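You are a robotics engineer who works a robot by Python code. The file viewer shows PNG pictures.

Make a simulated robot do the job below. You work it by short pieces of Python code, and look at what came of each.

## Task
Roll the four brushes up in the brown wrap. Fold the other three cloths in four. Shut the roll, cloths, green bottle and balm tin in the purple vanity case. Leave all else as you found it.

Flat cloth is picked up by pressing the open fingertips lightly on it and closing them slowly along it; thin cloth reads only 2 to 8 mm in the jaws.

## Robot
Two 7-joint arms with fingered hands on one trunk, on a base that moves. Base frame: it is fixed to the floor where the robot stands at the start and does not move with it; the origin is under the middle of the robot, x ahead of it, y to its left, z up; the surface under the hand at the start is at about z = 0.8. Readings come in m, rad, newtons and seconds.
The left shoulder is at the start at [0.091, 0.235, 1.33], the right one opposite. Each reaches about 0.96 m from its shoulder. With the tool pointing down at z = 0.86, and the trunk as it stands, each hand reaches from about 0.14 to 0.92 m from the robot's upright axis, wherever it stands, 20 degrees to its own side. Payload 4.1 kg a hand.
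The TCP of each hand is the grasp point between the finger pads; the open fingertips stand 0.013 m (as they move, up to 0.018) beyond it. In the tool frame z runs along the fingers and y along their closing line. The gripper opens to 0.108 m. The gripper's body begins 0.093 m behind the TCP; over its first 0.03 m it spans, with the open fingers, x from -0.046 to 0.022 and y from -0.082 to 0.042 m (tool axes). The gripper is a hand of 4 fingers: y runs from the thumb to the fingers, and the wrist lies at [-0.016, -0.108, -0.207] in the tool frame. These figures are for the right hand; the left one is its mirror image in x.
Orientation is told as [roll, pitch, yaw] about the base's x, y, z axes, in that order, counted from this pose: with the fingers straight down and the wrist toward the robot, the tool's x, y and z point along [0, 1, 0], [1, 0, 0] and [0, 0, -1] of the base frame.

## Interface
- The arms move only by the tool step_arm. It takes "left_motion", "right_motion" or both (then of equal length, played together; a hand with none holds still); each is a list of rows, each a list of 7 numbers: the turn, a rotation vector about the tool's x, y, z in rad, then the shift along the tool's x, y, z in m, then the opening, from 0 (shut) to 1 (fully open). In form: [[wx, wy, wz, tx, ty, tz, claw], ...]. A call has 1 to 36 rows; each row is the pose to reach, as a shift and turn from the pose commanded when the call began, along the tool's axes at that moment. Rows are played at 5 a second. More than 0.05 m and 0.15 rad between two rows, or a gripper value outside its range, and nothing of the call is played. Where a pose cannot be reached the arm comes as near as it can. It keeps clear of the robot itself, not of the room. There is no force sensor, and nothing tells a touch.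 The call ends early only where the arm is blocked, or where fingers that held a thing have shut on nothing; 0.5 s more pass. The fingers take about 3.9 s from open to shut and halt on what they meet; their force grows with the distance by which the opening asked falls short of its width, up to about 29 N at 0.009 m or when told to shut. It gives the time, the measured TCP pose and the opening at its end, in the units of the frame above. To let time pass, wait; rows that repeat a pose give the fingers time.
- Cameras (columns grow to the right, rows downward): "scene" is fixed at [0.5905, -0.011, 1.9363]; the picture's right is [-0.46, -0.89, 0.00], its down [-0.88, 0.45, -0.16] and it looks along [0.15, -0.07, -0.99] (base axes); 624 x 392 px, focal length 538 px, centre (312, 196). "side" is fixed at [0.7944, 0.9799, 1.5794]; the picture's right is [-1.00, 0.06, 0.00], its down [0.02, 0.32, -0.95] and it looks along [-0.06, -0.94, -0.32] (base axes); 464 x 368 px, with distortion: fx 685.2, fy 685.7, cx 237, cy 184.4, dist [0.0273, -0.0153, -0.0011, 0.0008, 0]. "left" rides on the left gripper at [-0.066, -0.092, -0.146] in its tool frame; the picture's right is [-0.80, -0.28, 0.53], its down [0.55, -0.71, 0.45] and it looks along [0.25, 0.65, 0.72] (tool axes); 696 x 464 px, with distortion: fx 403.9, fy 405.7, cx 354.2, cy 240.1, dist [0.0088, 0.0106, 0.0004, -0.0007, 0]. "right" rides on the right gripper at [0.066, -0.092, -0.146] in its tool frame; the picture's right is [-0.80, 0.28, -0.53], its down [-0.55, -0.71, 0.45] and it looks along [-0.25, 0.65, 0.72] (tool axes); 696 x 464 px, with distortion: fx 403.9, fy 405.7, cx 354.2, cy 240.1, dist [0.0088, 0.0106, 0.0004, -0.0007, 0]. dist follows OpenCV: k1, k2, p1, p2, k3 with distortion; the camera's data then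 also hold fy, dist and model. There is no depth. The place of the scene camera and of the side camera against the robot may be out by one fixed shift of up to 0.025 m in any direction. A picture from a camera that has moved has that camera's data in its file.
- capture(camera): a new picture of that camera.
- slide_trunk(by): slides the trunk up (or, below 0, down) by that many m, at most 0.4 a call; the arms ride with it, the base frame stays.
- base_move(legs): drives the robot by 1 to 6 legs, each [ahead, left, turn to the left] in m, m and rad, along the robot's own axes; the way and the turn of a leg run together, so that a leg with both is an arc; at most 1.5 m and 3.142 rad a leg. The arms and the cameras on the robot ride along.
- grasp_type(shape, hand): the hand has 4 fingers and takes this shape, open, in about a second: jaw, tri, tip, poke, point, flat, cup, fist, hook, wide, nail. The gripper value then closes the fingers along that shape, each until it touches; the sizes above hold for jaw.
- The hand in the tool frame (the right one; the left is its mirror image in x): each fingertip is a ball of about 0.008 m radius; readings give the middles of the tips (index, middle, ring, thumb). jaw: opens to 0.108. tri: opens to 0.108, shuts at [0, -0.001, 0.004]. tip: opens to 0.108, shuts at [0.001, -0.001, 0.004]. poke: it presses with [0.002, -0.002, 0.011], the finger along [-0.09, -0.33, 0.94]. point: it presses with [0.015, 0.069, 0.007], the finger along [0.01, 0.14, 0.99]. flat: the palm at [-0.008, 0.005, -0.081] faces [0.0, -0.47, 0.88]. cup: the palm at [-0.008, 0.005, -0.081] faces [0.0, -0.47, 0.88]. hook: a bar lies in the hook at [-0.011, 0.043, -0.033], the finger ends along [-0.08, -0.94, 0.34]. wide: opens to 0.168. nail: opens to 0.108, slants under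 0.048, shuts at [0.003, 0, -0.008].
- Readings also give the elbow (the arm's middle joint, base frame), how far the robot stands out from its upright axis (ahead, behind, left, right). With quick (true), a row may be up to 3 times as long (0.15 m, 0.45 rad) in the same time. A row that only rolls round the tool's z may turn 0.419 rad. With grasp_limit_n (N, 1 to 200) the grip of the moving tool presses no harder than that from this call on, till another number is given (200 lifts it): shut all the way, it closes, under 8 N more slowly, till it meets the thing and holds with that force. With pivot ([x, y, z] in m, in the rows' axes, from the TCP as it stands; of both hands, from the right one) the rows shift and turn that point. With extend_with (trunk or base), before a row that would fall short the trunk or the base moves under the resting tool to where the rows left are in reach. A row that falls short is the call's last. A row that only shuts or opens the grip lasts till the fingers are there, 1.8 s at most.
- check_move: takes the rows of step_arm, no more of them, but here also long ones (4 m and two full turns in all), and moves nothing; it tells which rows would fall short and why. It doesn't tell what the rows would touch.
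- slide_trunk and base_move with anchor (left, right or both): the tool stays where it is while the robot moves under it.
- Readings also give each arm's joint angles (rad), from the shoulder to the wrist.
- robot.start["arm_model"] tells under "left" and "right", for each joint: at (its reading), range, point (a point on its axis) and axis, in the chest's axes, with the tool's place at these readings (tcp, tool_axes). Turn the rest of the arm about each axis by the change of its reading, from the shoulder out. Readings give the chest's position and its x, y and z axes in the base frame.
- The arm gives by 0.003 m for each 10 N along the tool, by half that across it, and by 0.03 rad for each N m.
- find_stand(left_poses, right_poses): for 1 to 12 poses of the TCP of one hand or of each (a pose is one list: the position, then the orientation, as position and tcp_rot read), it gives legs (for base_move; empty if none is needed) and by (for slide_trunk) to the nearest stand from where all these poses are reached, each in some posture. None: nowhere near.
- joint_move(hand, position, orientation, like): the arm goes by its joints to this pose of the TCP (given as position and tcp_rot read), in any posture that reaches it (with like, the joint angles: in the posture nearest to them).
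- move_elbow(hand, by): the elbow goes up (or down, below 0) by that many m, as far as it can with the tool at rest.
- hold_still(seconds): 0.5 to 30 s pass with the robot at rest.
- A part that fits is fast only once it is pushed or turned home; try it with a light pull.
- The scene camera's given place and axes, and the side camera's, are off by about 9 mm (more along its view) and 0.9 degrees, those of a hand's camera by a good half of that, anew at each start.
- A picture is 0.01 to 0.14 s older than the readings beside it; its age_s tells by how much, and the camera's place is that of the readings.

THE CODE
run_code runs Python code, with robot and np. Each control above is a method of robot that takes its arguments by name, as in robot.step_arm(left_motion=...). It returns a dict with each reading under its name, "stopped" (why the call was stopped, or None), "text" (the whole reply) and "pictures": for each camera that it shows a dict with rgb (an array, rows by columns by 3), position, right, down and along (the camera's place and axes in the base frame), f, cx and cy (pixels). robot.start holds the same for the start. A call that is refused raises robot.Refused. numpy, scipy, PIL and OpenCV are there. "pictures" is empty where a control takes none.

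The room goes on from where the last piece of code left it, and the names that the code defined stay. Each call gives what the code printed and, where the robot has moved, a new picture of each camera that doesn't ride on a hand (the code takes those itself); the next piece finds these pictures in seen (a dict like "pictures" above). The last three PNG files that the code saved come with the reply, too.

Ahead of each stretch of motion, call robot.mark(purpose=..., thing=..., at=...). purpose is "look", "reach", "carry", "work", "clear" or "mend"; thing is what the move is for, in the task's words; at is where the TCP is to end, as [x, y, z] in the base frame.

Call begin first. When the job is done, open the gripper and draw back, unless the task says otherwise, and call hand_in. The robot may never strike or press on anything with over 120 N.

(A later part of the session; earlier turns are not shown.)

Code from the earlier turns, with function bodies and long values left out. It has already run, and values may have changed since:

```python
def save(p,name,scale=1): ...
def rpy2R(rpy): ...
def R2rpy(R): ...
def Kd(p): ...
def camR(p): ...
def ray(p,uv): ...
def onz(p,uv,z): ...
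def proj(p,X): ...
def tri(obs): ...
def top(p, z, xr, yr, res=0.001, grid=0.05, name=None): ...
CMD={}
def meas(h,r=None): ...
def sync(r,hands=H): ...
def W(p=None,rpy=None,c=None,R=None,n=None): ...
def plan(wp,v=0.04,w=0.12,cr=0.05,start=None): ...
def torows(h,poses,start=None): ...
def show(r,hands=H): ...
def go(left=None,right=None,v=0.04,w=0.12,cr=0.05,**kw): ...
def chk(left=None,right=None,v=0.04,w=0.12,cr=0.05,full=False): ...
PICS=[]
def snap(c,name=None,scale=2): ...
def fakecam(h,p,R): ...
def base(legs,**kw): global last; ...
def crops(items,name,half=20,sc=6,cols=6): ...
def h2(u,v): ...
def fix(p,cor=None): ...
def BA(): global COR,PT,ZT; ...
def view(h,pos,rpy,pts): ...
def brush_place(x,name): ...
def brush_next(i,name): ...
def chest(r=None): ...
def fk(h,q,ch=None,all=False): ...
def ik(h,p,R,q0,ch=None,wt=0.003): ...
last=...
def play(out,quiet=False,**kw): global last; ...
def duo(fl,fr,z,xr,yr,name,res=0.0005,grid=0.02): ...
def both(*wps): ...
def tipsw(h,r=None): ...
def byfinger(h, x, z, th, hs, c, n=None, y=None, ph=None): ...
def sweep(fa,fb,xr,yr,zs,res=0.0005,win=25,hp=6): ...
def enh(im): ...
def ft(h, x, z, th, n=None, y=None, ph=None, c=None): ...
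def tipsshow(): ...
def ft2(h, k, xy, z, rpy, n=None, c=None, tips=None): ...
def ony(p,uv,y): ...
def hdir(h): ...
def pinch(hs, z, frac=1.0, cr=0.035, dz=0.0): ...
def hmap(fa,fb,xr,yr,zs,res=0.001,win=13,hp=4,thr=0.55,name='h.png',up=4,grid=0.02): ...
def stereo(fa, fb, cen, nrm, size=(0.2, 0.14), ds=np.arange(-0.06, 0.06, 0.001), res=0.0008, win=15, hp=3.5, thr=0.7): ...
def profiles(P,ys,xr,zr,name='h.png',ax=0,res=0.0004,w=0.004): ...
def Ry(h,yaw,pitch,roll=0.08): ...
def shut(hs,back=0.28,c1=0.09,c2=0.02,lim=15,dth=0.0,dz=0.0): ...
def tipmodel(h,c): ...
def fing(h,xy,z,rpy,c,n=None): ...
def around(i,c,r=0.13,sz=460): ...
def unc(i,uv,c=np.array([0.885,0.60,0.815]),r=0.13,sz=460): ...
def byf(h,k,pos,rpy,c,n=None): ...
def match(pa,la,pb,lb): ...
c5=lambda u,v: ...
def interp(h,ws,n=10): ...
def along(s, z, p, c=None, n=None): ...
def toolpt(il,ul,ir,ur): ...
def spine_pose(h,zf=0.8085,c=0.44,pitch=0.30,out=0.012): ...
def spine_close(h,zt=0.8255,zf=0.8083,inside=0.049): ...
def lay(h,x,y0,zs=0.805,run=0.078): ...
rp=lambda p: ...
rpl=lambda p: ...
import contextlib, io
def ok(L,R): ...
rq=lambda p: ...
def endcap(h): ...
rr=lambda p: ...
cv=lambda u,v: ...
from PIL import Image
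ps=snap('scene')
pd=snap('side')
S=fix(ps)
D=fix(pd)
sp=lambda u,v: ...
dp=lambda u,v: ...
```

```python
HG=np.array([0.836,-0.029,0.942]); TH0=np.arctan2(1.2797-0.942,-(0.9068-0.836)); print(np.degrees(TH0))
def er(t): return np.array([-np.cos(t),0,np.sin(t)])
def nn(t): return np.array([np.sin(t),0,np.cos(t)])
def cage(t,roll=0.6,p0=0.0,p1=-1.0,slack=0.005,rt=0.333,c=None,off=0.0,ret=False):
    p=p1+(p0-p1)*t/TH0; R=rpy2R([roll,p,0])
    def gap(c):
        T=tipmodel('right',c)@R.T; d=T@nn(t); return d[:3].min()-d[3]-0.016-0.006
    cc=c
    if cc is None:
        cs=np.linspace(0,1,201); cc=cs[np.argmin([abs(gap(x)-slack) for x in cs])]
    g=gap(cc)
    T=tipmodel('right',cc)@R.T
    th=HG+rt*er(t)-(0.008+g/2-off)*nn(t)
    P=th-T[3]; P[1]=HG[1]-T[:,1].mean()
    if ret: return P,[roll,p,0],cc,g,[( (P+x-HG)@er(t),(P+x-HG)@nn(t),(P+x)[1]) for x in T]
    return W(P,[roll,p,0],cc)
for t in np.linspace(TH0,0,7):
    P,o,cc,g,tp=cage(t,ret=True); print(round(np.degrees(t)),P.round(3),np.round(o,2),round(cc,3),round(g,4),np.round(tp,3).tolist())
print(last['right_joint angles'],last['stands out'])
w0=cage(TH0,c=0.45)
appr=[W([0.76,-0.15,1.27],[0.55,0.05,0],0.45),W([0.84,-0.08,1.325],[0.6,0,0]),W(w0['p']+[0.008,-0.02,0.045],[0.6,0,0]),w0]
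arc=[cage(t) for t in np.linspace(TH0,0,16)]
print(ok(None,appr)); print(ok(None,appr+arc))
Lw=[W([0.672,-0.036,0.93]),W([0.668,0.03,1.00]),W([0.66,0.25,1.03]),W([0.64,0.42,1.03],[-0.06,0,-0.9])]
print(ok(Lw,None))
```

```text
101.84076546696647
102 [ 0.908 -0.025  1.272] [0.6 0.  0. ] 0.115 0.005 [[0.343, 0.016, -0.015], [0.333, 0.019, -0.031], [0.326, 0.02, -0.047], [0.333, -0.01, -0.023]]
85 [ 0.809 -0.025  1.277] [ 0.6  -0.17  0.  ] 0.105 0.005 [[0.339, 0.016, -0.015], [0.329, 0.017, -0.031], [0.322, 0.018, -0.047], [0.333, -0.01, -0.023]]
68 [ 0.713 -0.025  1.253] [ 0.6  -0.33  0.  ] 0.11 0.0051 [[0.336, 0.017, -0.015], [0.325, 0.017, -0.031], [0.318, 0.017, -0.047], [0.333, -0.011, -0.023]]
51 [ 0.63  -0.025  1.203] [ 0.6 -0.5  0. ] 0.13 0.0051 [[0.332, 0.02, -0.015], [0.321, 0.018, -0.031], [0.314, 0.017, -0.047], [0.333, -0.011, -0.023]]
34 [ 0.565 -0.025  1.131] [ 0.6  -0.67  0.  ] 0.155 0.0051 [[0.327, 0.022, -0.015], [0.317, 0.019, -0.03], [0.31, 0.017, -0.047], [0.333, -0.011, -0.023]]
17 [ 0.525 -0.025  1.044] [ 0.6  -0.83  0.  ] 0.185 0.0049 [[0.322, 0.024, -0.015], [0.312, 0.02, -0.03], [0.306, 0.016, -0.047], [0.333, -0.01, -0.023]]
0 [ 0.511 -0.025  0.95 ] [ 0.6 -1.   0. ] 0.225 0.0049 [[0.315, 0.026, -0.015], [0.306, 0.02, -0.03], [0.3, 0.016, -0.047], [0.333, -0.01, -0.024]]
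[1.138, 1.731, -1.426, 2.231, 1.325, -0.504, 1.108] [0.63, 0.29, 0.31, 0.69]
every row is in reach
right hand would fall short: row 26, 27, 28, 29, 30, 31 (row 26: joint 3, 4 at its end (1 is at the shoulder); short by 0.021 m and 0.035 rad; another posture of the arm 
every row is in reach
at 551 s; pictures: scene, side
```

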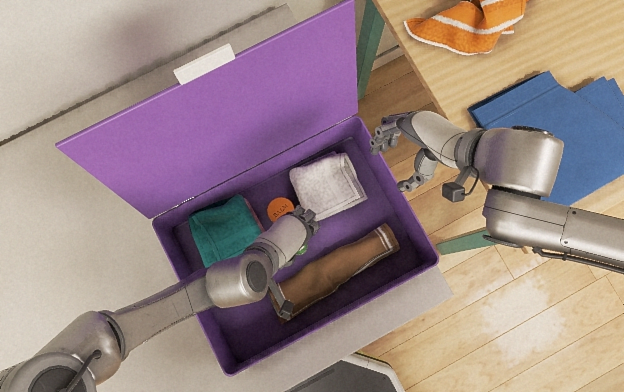

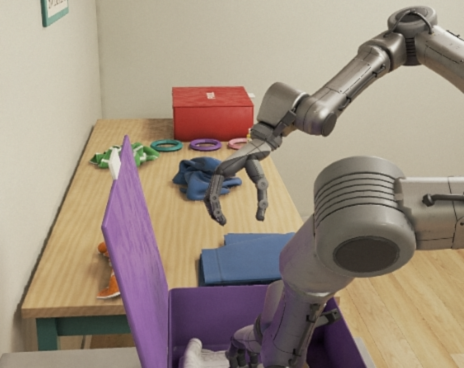

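```python
def path(roll,p0,p1,c0=0.45):
    w0=cage(TH0,roll,p0,p1,c=c0,rt=0.330)
    appr=[W([0.76,-0.15,1.27],[(0.45+roll)/2,(0.1+p0)/2,0],c0),W([0.84,-0.08,1.325],[roll,p0,0]),W(w0['p']+[0.008,-0.02,0.045],[roll,p0,0]),w0]
    arc=[cage(t,roll,p0,p1) for t in np.linspace(TH0,0,16)]
    return appr,arc
for roll,p0,p1 in [(0.8,0,-1.0),(0.9,0.1,-1.0),(1.0,0.1,-1.0),(0.7,0.2,-0.8),(0.8,0.2,-0.8),(0.4,0.2,-0.8),(0.9,0.2,-0.9)]:
    a,b=path(roll,p0,p1)
    with contextlib.redirect_stdout(io.StringIO()): r=chk(None,a+b)
    print(roll,p0,p1,r['text'].split('\n')[0][:400])
print(robot.start['arm_model']['right'])
print(last['trunk travel left (down, up)'])
```

```text
0.8 0 -1.0 every row is in reach
0.9 0.1 -1.0 every row is in reach
1.0 0.1 -1.0 every row is in reach
0.7 0.2 -0.8 right hand would fall short: row 27, 28, 29, 30 (row 27: joint 3, 4, 7 at its end (1 is at the shoulder); short by 0.005 m and 0.0 rad; another posture of the arm reaches the last pose; with extend_with the robot looks for a place from which the rows are in reach)
0.8 0.2 -0.8 every row is in reach
0.4 0.2 -0.8 right hand would fall short: row 26, 27, 28, 29, 30, 31, 32, 33, 34, 35 (row 26: joint 3, 4 at its end (1 is at the shoulder); short by 0.018 m and 0.035 rad; another posture of the arm reaches the last pose; with extend_with the robot looks for a place from which the rows are in reach)
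0.9 0.2 -0.9 every row is in reach
{'at': [1.11527, 1.30306, -0.49812, 1.8106, -1.8504, 1.59104, -2.47034], 'range': [[-1.15192, 2.96706], [-0.40143, 2.56563], [-2.56563, 2.56563], [0.03491, 2.51327], [-2.86234, 2.86234], [-2.00713, 2.00713], [-3.00197, 3.00197]], 'point': [[0.0646, -0.1652, 0.0006], [0.0841, -0.2352, 0.0124], [0.1396, -0.3357, 0.0153], [0.2925, -0.5569, 0.0382], [0.3773, -0.5148, 0.0947], [0.4821, -0.3241, 0.1802], [0.5154, -0.3242, 0.1365]], 'axis': [[-0.0012, -0.9552, 0.2959], [-0.4365, -0.2657, -0.8596], [0.4828, -0.8754, 0.0254], [-0.4584, -0.2279, 0.859], [0.6101, 0.6221, 0.4907], [-0.4946, 0.7829, -0.3776], [0.6065, -0.0003, -0.7951]], 'slides': [False, False, False, False, False, False, False], 'tcp': [0.5915, -0.308, -0.0261], 'tool_axes': [[0.0, 1.0, -0.0004], [1.0, 0.0, 0.0059], [0.0059, -0.0004, -1.0]]}
[-0.821, 0.119]
at 551 s; pictures: scene, side
```

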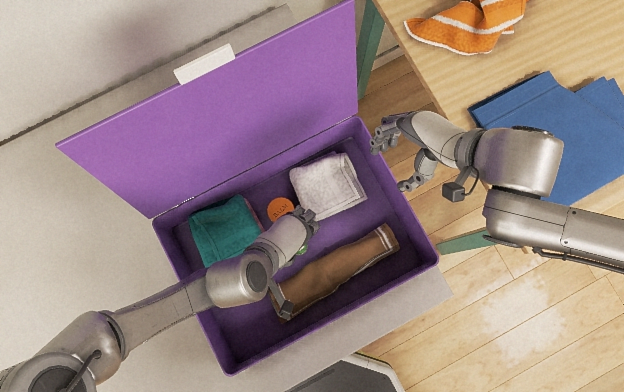

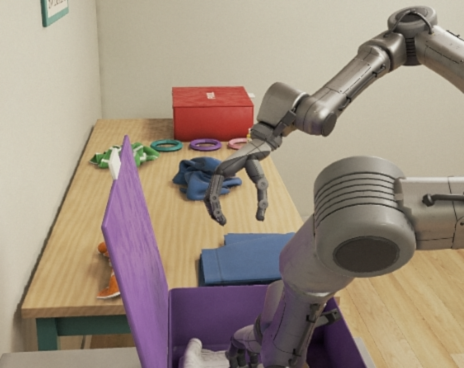

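```python
ROLL,P0,P1=0.85,0.1,-1.0
appr,arc=path(ROLL,P0,P1)
print(ok(None,appr+arc))
robot.mark(purpose='clear',thing='green bottle',at=[0.668,0.03,1.0])
r=go(left=[W([0.672,-0.036,0.925]),W([0.668,0.03,1.00])],v=0.035)
snap('left','l.png',scale=2)
Lw=[W([0.662,0.18,1.025]),W([0.65,0.32,1.04],[-0.06,0,-1.0]),W([0.635,0.42,1.05],[-0.06,0,-0.9]),W([0.62,0.48,1.05],[-0.06,0,-0.85],0.8)]
print(ok(Lw,appr))
```

```text
every row is in reach
left p [0.6682 0.0293 1.0005] rpy [-0.058, -0.002, -1.1] w 0.0585 | err [ 0.0002 -0.0007  0.0005] 0.003 elbow [0.595, 0.377, 1.445] q [1.883, 0.464, -2.274, 1.824, -0.086, -0.161, 2.197]
t 553.1 stopped None base [0.1421, 0.1306, 0.015] chest [0.1432, 0.1287, 1.3127]
pic 314 left
every row is in reach
at 553 s; pictures: scene, side, l.png
```

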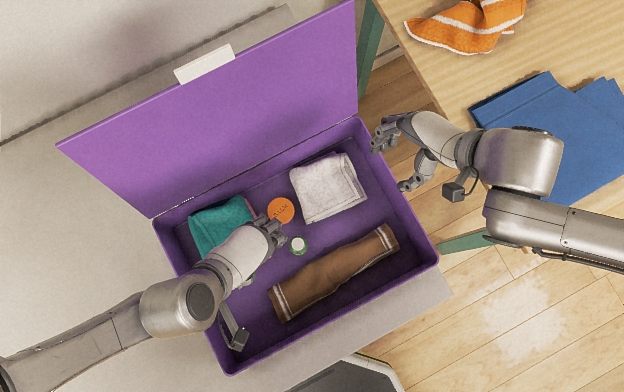

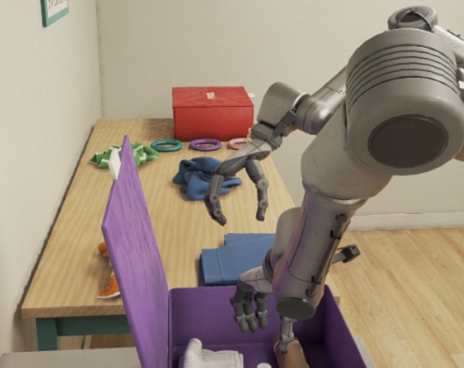

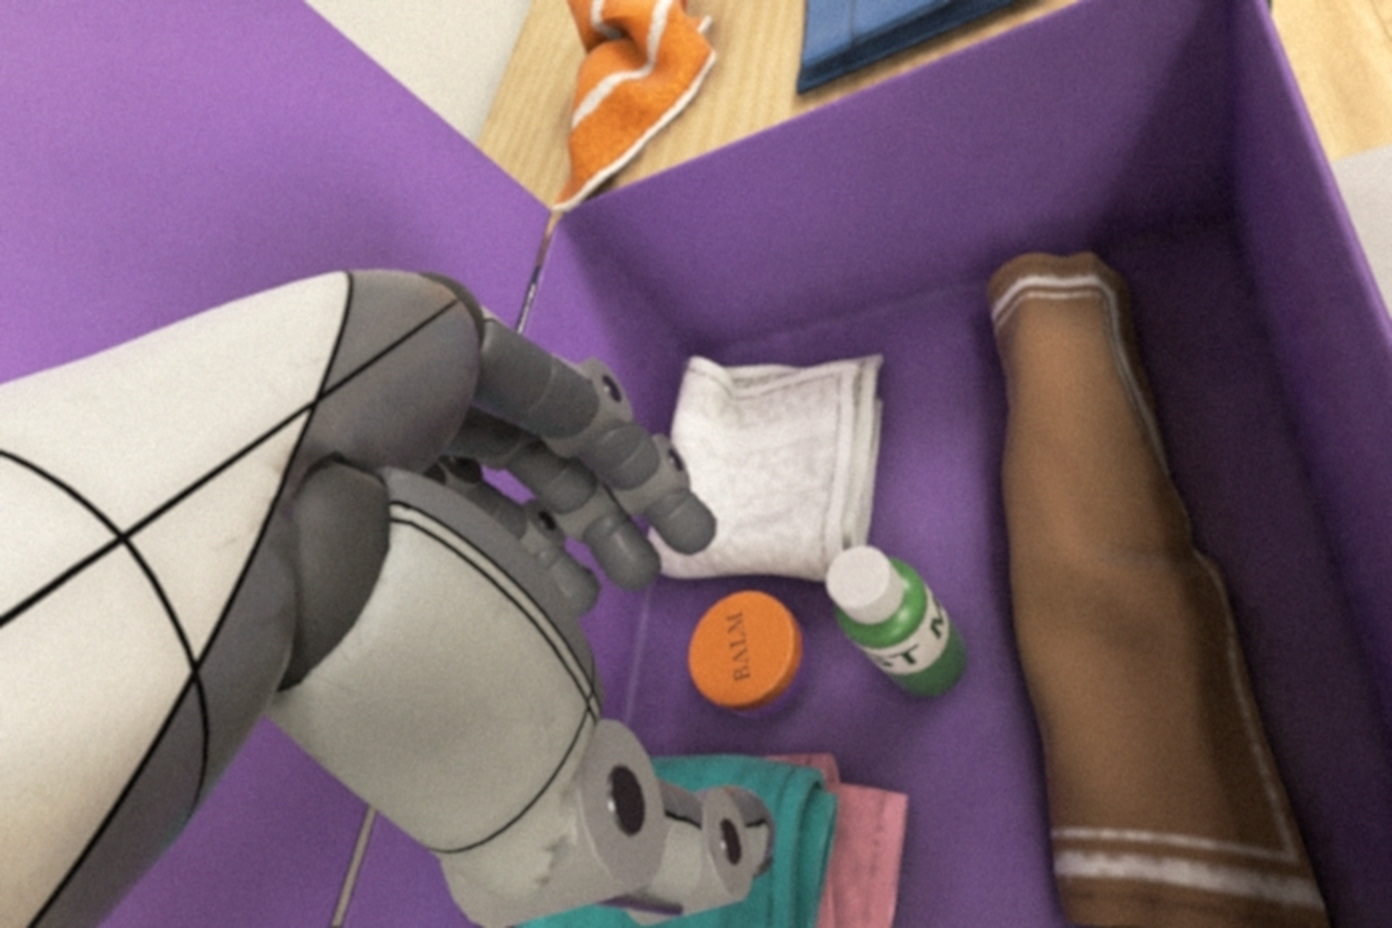

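```python
robot.mark(purpose='reach',thing='lid of the purple vanity case',at=appr[-1]['p'].round(3).tolist())
r=go(left=[W([0.663,0.13,1.02]),W([0.657,0.24,1.03],[-0.06,0,-1.05])],right=appr[:2],v=0.04)
snap('left','l.png',scale=2); snap('right','r.png',scale=1); snap('scene','s.png')
```

```text
left p [0.6571 0.2395 1.0296] rpy [-0.059, -0.004, -1.056] w 0.0585 | err [ 0.0001 -0.0005 -0.0004] 0.007 elbow [0.522, 0.574, 1.465] q [1.836, 1.014, -2.374, 2.051, -0.356, -0.033, 2.082]
right p [ 0.8393 -0.0807  1.3253] rpy [0.853, 0.101, 0.002] w 0.0498 | err [-0.0007 -0.0007  0.0003] 0.004 elbow [0.438, -0.411, 1.431] q [1.518, 1.4, -1.232, 1.827, 1.904, -0.705, 1.1]
t 555.7 stopped None base [0.142, 0.1306, 0.015] chest [0.1438, 0.1297, 1.314]
pic 315 left
pic 316 right
pic 317 scene
at 556 s; pictures: scene, side, l.png, r.png, s.png
```

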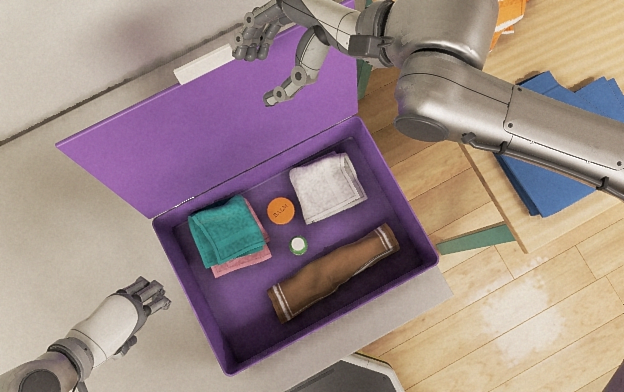

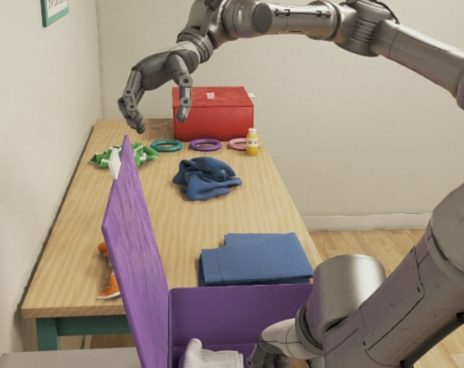

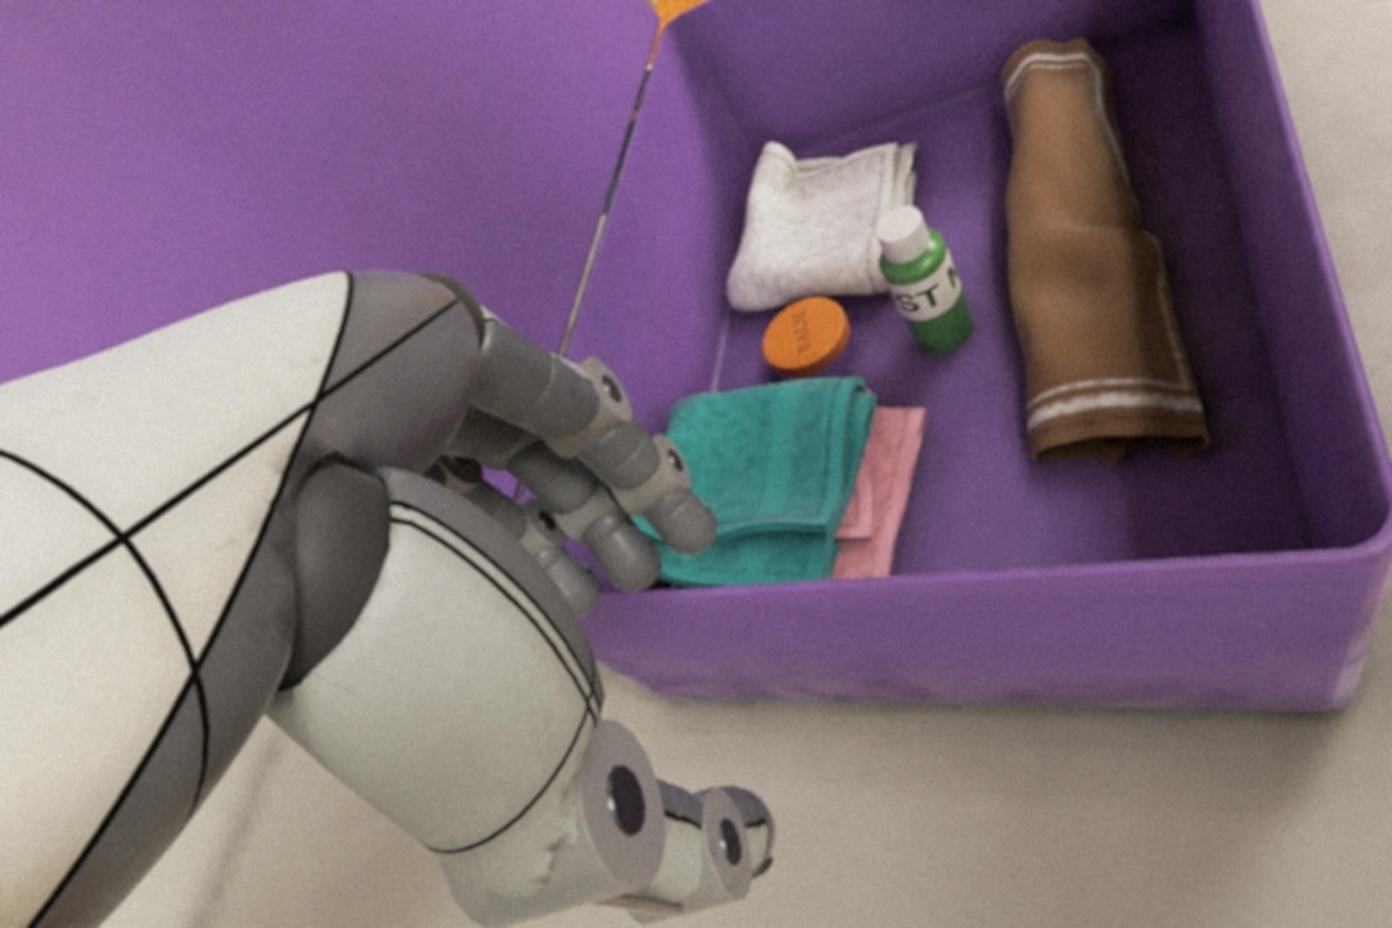

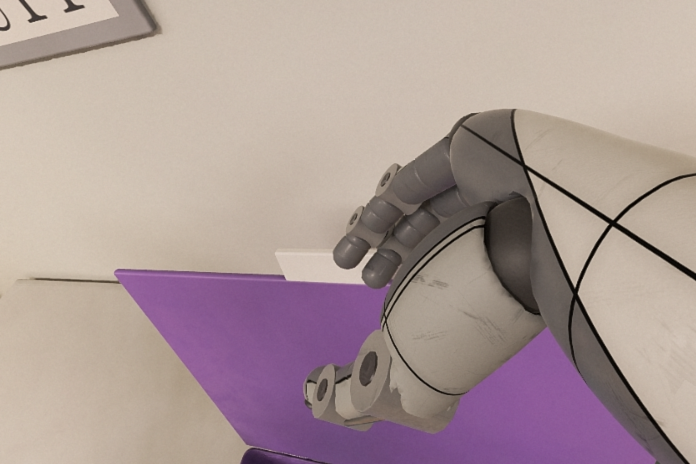

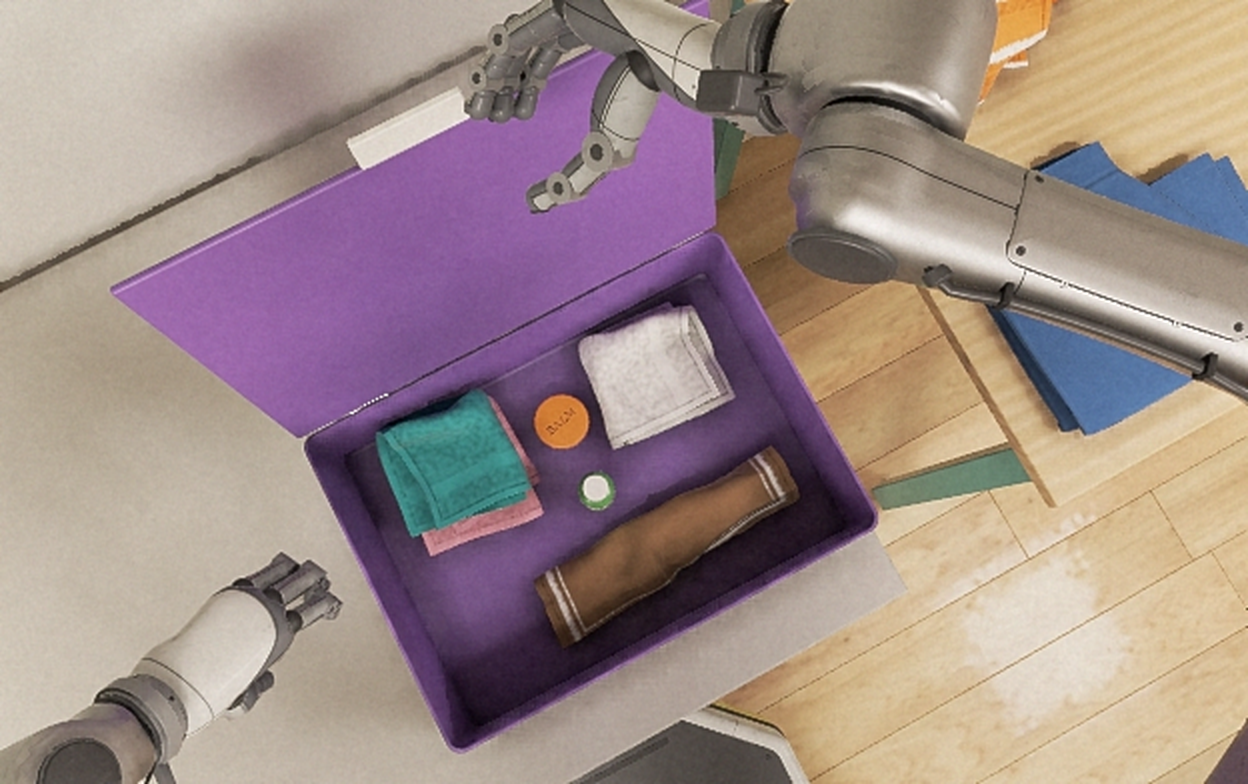

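```python
Rp=fix(PICS[316])
print(tri([(Rp,(275.5,252)),(S,sp(248,530)),(D,dp(190,348))]))
print(tri([(Rp,(286,280)),(S,sp(320,650)),(D,dp(245,490))]))
print(proj(Rp,[[0.9064,0.0106,1.2789],[0.8989,0.0104,1.2544]]))
w0=cage(TH0,ROLL,P0,P1,c=0.33,rt=0.331)
print(w0['p'],cage(TH0,ROLL,P0,P1,c=0.33,rt=0.331,ret=True))
Rw=[W(w0['p']+[0.004,-0.02,0.048],[ROLL,P0,0],0.4),w0]
Lw=[W([0.645,0.36,1.04],[-0.06,0,-0.95]),W([0.62,0.48,1.05],[-0.06,0,-0.85],0.8)]
print(ok(Lw,Rw))
```

```text
(array([0.9072, 0.0099, 1.2788]), [0.0015342296771511086, 0.0007646600740344708, 0.0012161743292274437])
(array([0.8998, 0.0096, 1.2542]), [0.0015965422325943425, 0.0007737993317370456, 0.0012503165093201273])
[[272.9169 254.5561]
 [283.3432 282.5239]]
[ 0.9081 -0.0262  1.2711] (array([ 0.9081, -0.0262,  1.2711]), [0.85, np.float64(0.10000000000000009), 0], 0.33, np.float64(0.028579864784297006), [(np.float64(0.34365822068448726), np.float64(0.028289932392148442), np.float64(-0.017127013734756565)), (np.float64(0.3298203612953794), np.float64(0.029771505829883603), np.float64(-0.02961895464383379)), (np.float64(0.3187366003789027), np.float64(0.030958207132614338), np.float64(-0.04420326072826852)), (np.float64(0.3309999999999999), np.float64(-0.022289932392148572), np.float64(-0.025050770893141124))])
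every row is in reach
at 556 s; pictures: scene, side
```

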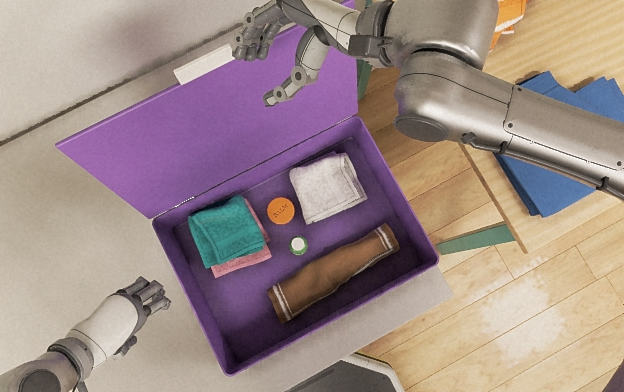

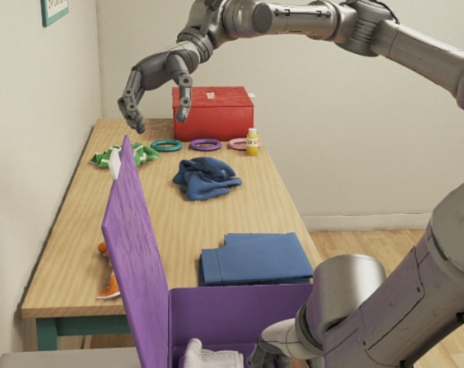

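```python
wc=cage(TH0,ROLL,P0,P1)
Rw=[W(w0['p']+[0.004,-0.02,0.056],[ROLL,P0,0],0.42),w0,wc]
Lw=[W([0.645,0.36,1.04],[-0.06,0,-0.95]),W([0.625,0.46,1.05],[-0.06,0,-0.87],0.7),W([0.62,0.48,1.05],[-0.06,0,-0.85],0.8)]
robot.mark(purpose='reach',thing='lid of the purple vanity case',at=wc['p'].round(3).tolist())
r=go(left=Lw,right=Rw,v=0.03)
tipsshow()
snap('left','l.png',scale=1); snap('right','r.png',scale=2)
```

```text
left p [0.6197 0.4795 1.049 ] rpy [-0.059, -0.004, -0.855] w 0.0863 | err [-0.0003 -0.0005 -0.001 ] 0.006 elbow [0.321, 0.725, 1.432] q [1.613, 1.676, -2.197, 1.99, -0.717, 0.37, 2.108]
right p [ 0.9077 -0.0269  1.2716] rpy [0.852, 0.101, 0.0] w 0.0118 | err [-0.0004 -0.0004  0.001 ] 0.002 elbow [0.507, -0.362, 1.399] q [1.475, 1.168, -1.269, 1.635, 1.789, -0.646, 1.11]
t 559.7 stopped None base [0.142, 0.1306, 0.015] chest [0.1431, 0.1318, 1.3146]
left [[0.6459, 0.4369, 1.0445], [0.66, 0.4469, 1.0445], [0.6745, 0.4595, 1.0466], [0.5909, 0.5219, 1.0455]] dz -0.001
right [[0.9216, -0.0187, 1.274], [0.9191, -0.031, 1.26], [0.9197, -0.0443, 1.2498], [0.8944, -0.0244, 1.2705]] dz 0.001
pic 318 left
pic 319 right
at 560 s; pictures: scene, side, l.png, r.png
```

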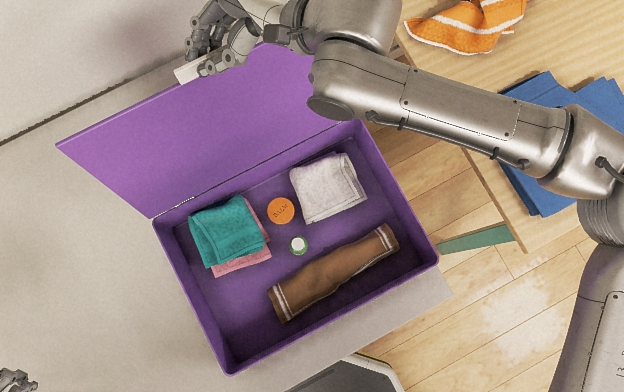

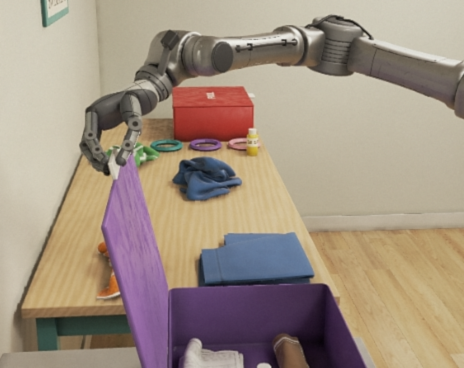

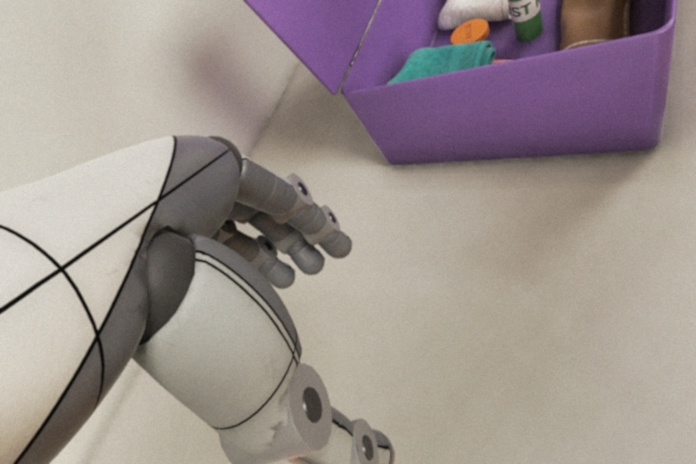

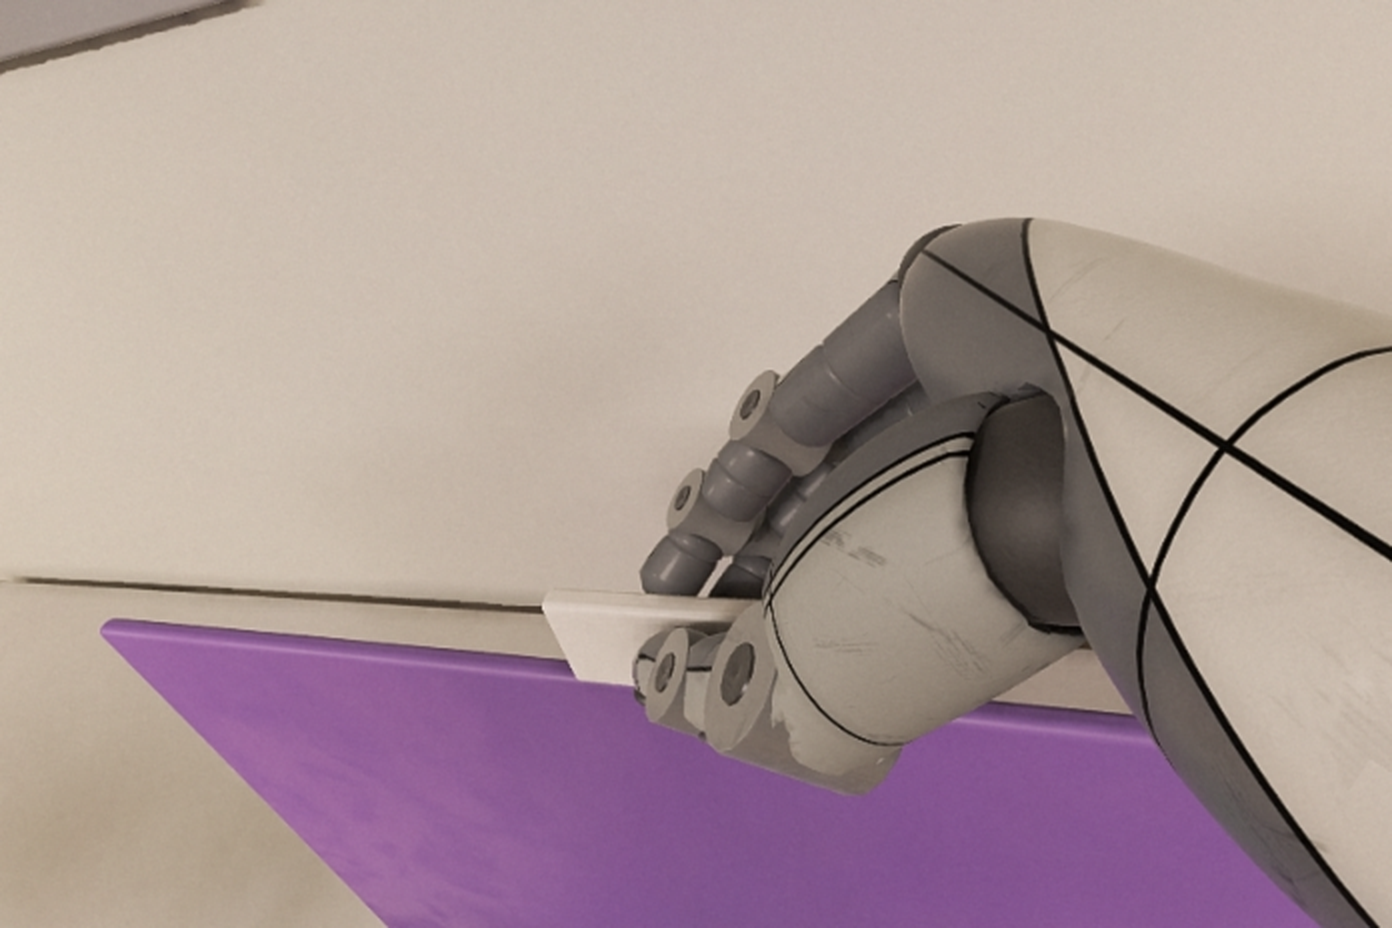

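```python
arc1=[cage(t,ROLL,P0,P1,rt=0.332) for t in np.linspace(TH0,np.radians(18),19)[1:]]
for w in arc1: w['n']=1
print(ok(None,arc1))
robot.mark(purpose='work',thing='lid of the purple vanity case',at=cage(0,ROLL,P0,P1)['p'].round(3).tolist())
r=go(right=arc1,v=0.04)
tipsshow(); print(endcap('right'))
snap('left','l.png',scale=1); snap('right','r.png',scale=2)
```

```text
every row is in reach
right p [ 0.5281 -0.0262  1.0504] rpy [0.855, -0.81, -0.009] w 0.0232 | err [-0.0006  0.0002  0.    ] 0.008 elbow [0.043, -0.282, 1.013] q [-0.522, 0.515, -0.215, 2.25, -1.045, 0.304, 1.972]
t 564.0 stopped None base [0.1421, 0.1306, 0.015] chest [0.1405, 0.1323, 1.3135]
left [[0.6461, 0.4371, 1.0446], [0.6602, 0.4471, 1.0445], [0.6746, 0.4597, 1.0467], [0.5911, 0.5221, 1.0456]] dz -0.0009
right [[0.5384, -0.0176, 1.0672], [0.5481, -0.0295, 1.0573], [0.5563, -0.0431, 1.0498], [0.5159, -0.0249, 1.0333]] dz 0.0
(array([ 0.362, -0.191,  1.058]), array([ 0.345, -0.182,  1.165]), array([ 0.38 , -0.201,  0.95 ]))
pic 320 left
pic 321 right
at 564 s; pictures: scene, side, l.png, r.png
```

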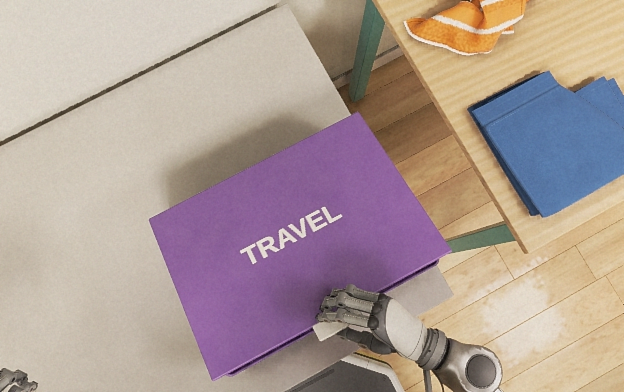

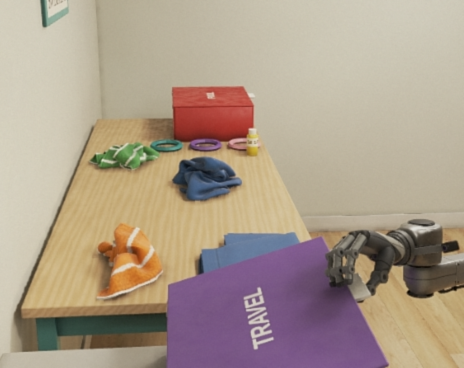

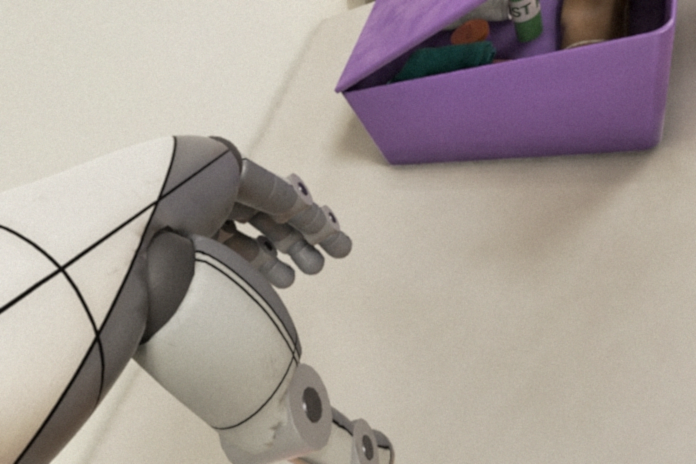

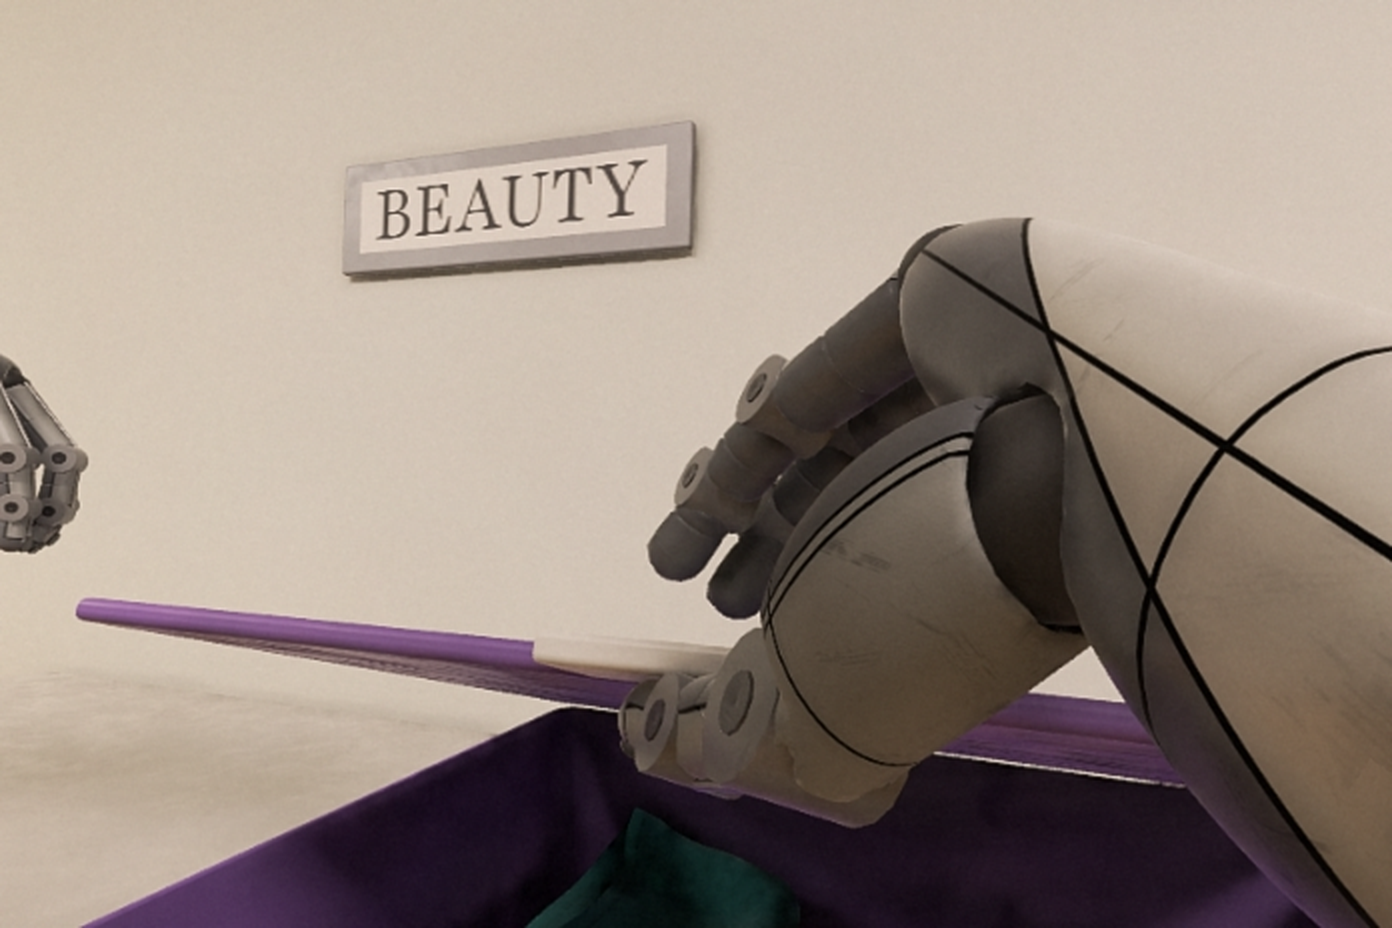

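```python
arc2=[]
for d,rt in [(13.5,0.333),(9,0.334),(5.5,0.335),(3,0.335),(1.2,0.335),(0,0.335)]:
    w=cage(np.radians(d),ROLL,P0,P1,rt=rt); w['n']=1; arc2.append(w)
print(ok(None,arc2), arc2[-1]['p'],arc2[-1]['c'])
r=go(right=arc2,v=0.04)
tipsshow(); print(endcap('right'))
snap('left','l.png',scale=2); snap('right','r.png',scale=2)
```

```text
every row is in reach [ 0.5106 -0.0263  0.9514] 0.26
right p [ 0.5096 -0.0271  0.9529] rpy [0.841, -1.005, 0.002] w 0.0277 | err [-0.001  -0.0008  0.0015] 0.009 elbow [0.017, -0.172, 0.986] q [-0.583, 0.213, -0.159, 1.925, -0.784, 0.749, 1.346]
t 565.9 stopped None base [0.142, 0.1306, 0.015] chest [0.1394, 0.1326, 1.3141]
left [[0.6456, 0.437, 1.0449], [0.6597, 0.447, 1.0449], [0.6741, 0.4596, 1.047], [0.5906, 0.522, 1.0459]] dz -0.0006
right [[0.5181, -0.0175, 0.9738], [0.5298, -0.0303, 0.966], [0.541, -0.0439, 0.963], [0.5001, -0.0254, 0.9331]] dz 0.0015
(array([ 0.346, -0.192,  0.929]), array([ 0.359, -0.245,  1.024]), array([ 0.333, -0.139,  0.835]))
pic 322 left
pic 323 right
at 566 s; pictures: scene, side, l.png, r.png
```

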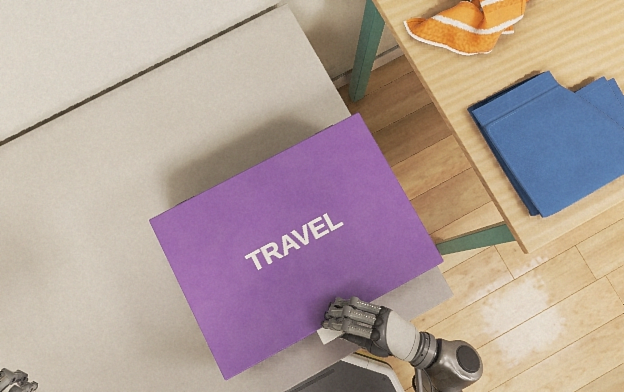

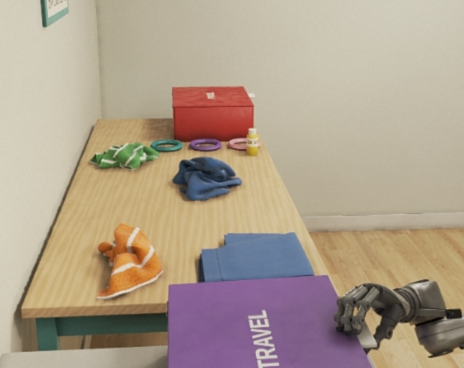

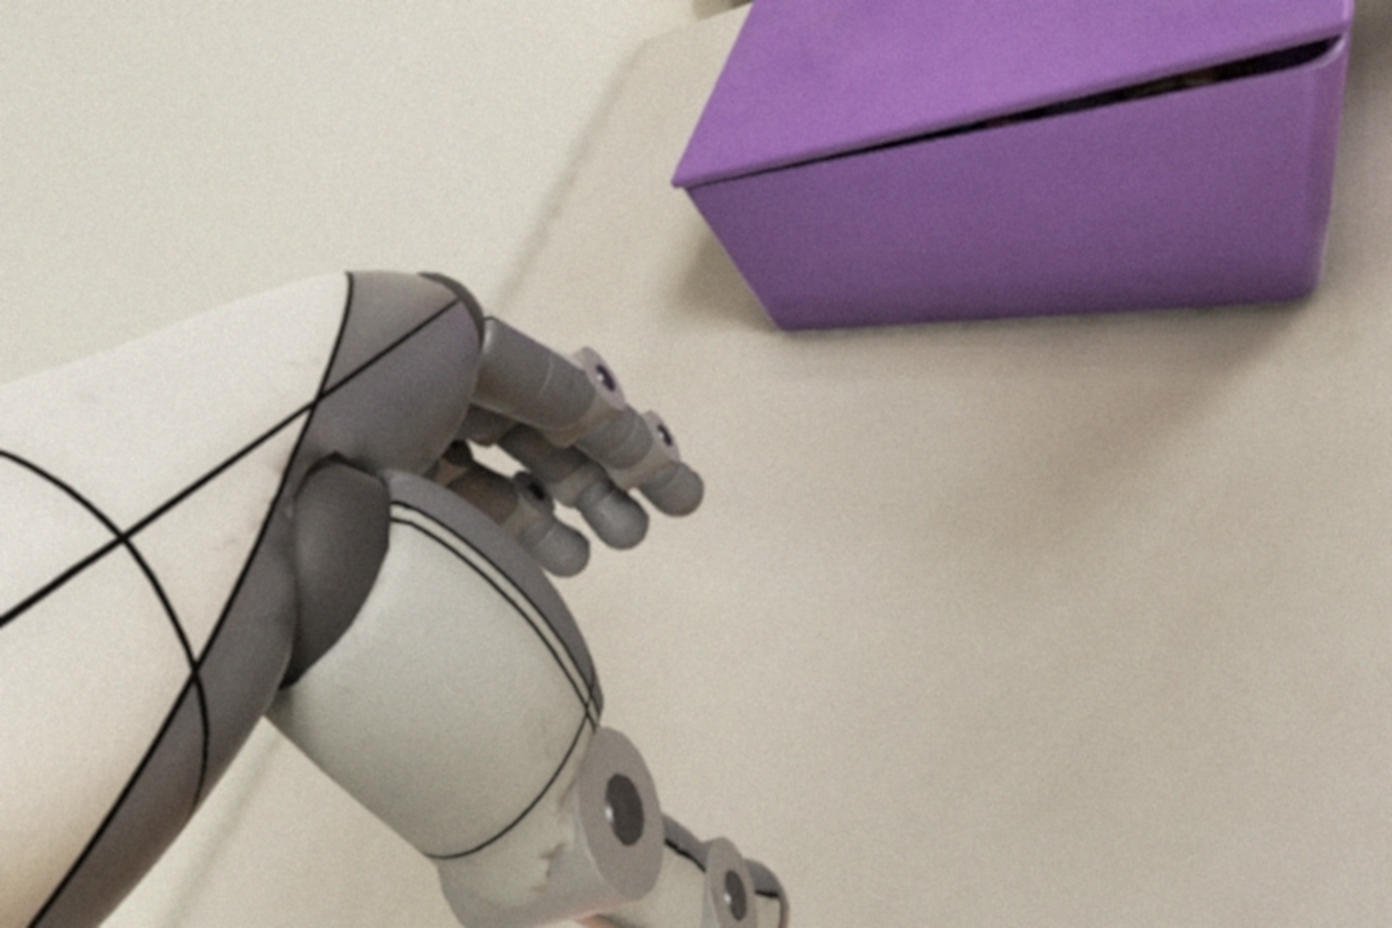

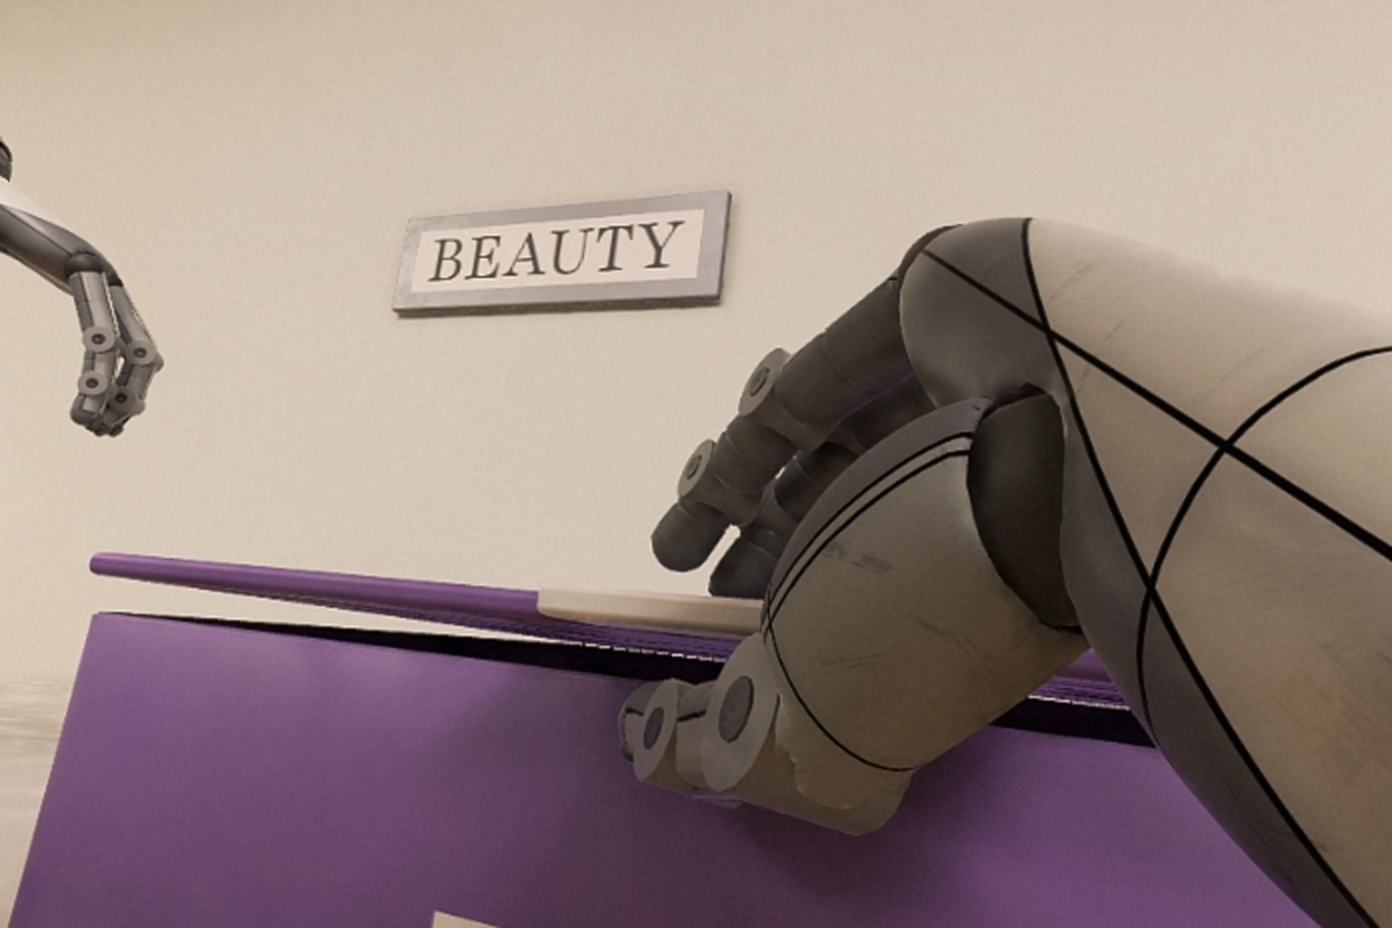

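```python
p=CMD['right'][0].copy()
robot.mark(purpose='work',thing='lid of the purple vanity case',at=[0.511,-0.026,0.935])
r=go(right=[W(p-[0,0,0.008],n=3)],grasp_limit_n=200)
tipsshow()
def cropL(name):
    q=snap('left'); Image.fromarray(q['rgb'][0:180,320:696]).resize((1128,540),Image.BICUBIC).save(name); return q
cropL('l.png'); snap('right','r.png',scale=2)
```

```text
right p [ 0.5099 -0.0267  0.9459] rpy [0.843, -1.009, 0.002] w 0.0281 | err [-0.0007 -0.0004  0.0025] 0.011 elbow [0.019, -0.169, 0.985] q [-0.579, 0.204, -0.157, 1.902, -0.777, 0.766, 1.326]
t 566.8 stopped None base [0.1421, 0.1306, 0.015] chest [0.1395, 0.1325, 1.314]
left [[0.6457, 0.4369, 1.0448], [0.6598, 0.4469, 1.0447], [0.6742, 0.4595, 1.0469], [0.5907, 0.5219, 1.0458]] dz -0.0007
right [[0.5183, -0.0171, 0.9668], [0.5301, -0.0298, 0.9591], [0.5403, -0.0447, 0.9543], [0.5005, -0.025, 0.9261]] dz 0.0025
pic 324 left
pic 325 right
at 567 s; pictures: scene, side, l.png, r.png
```

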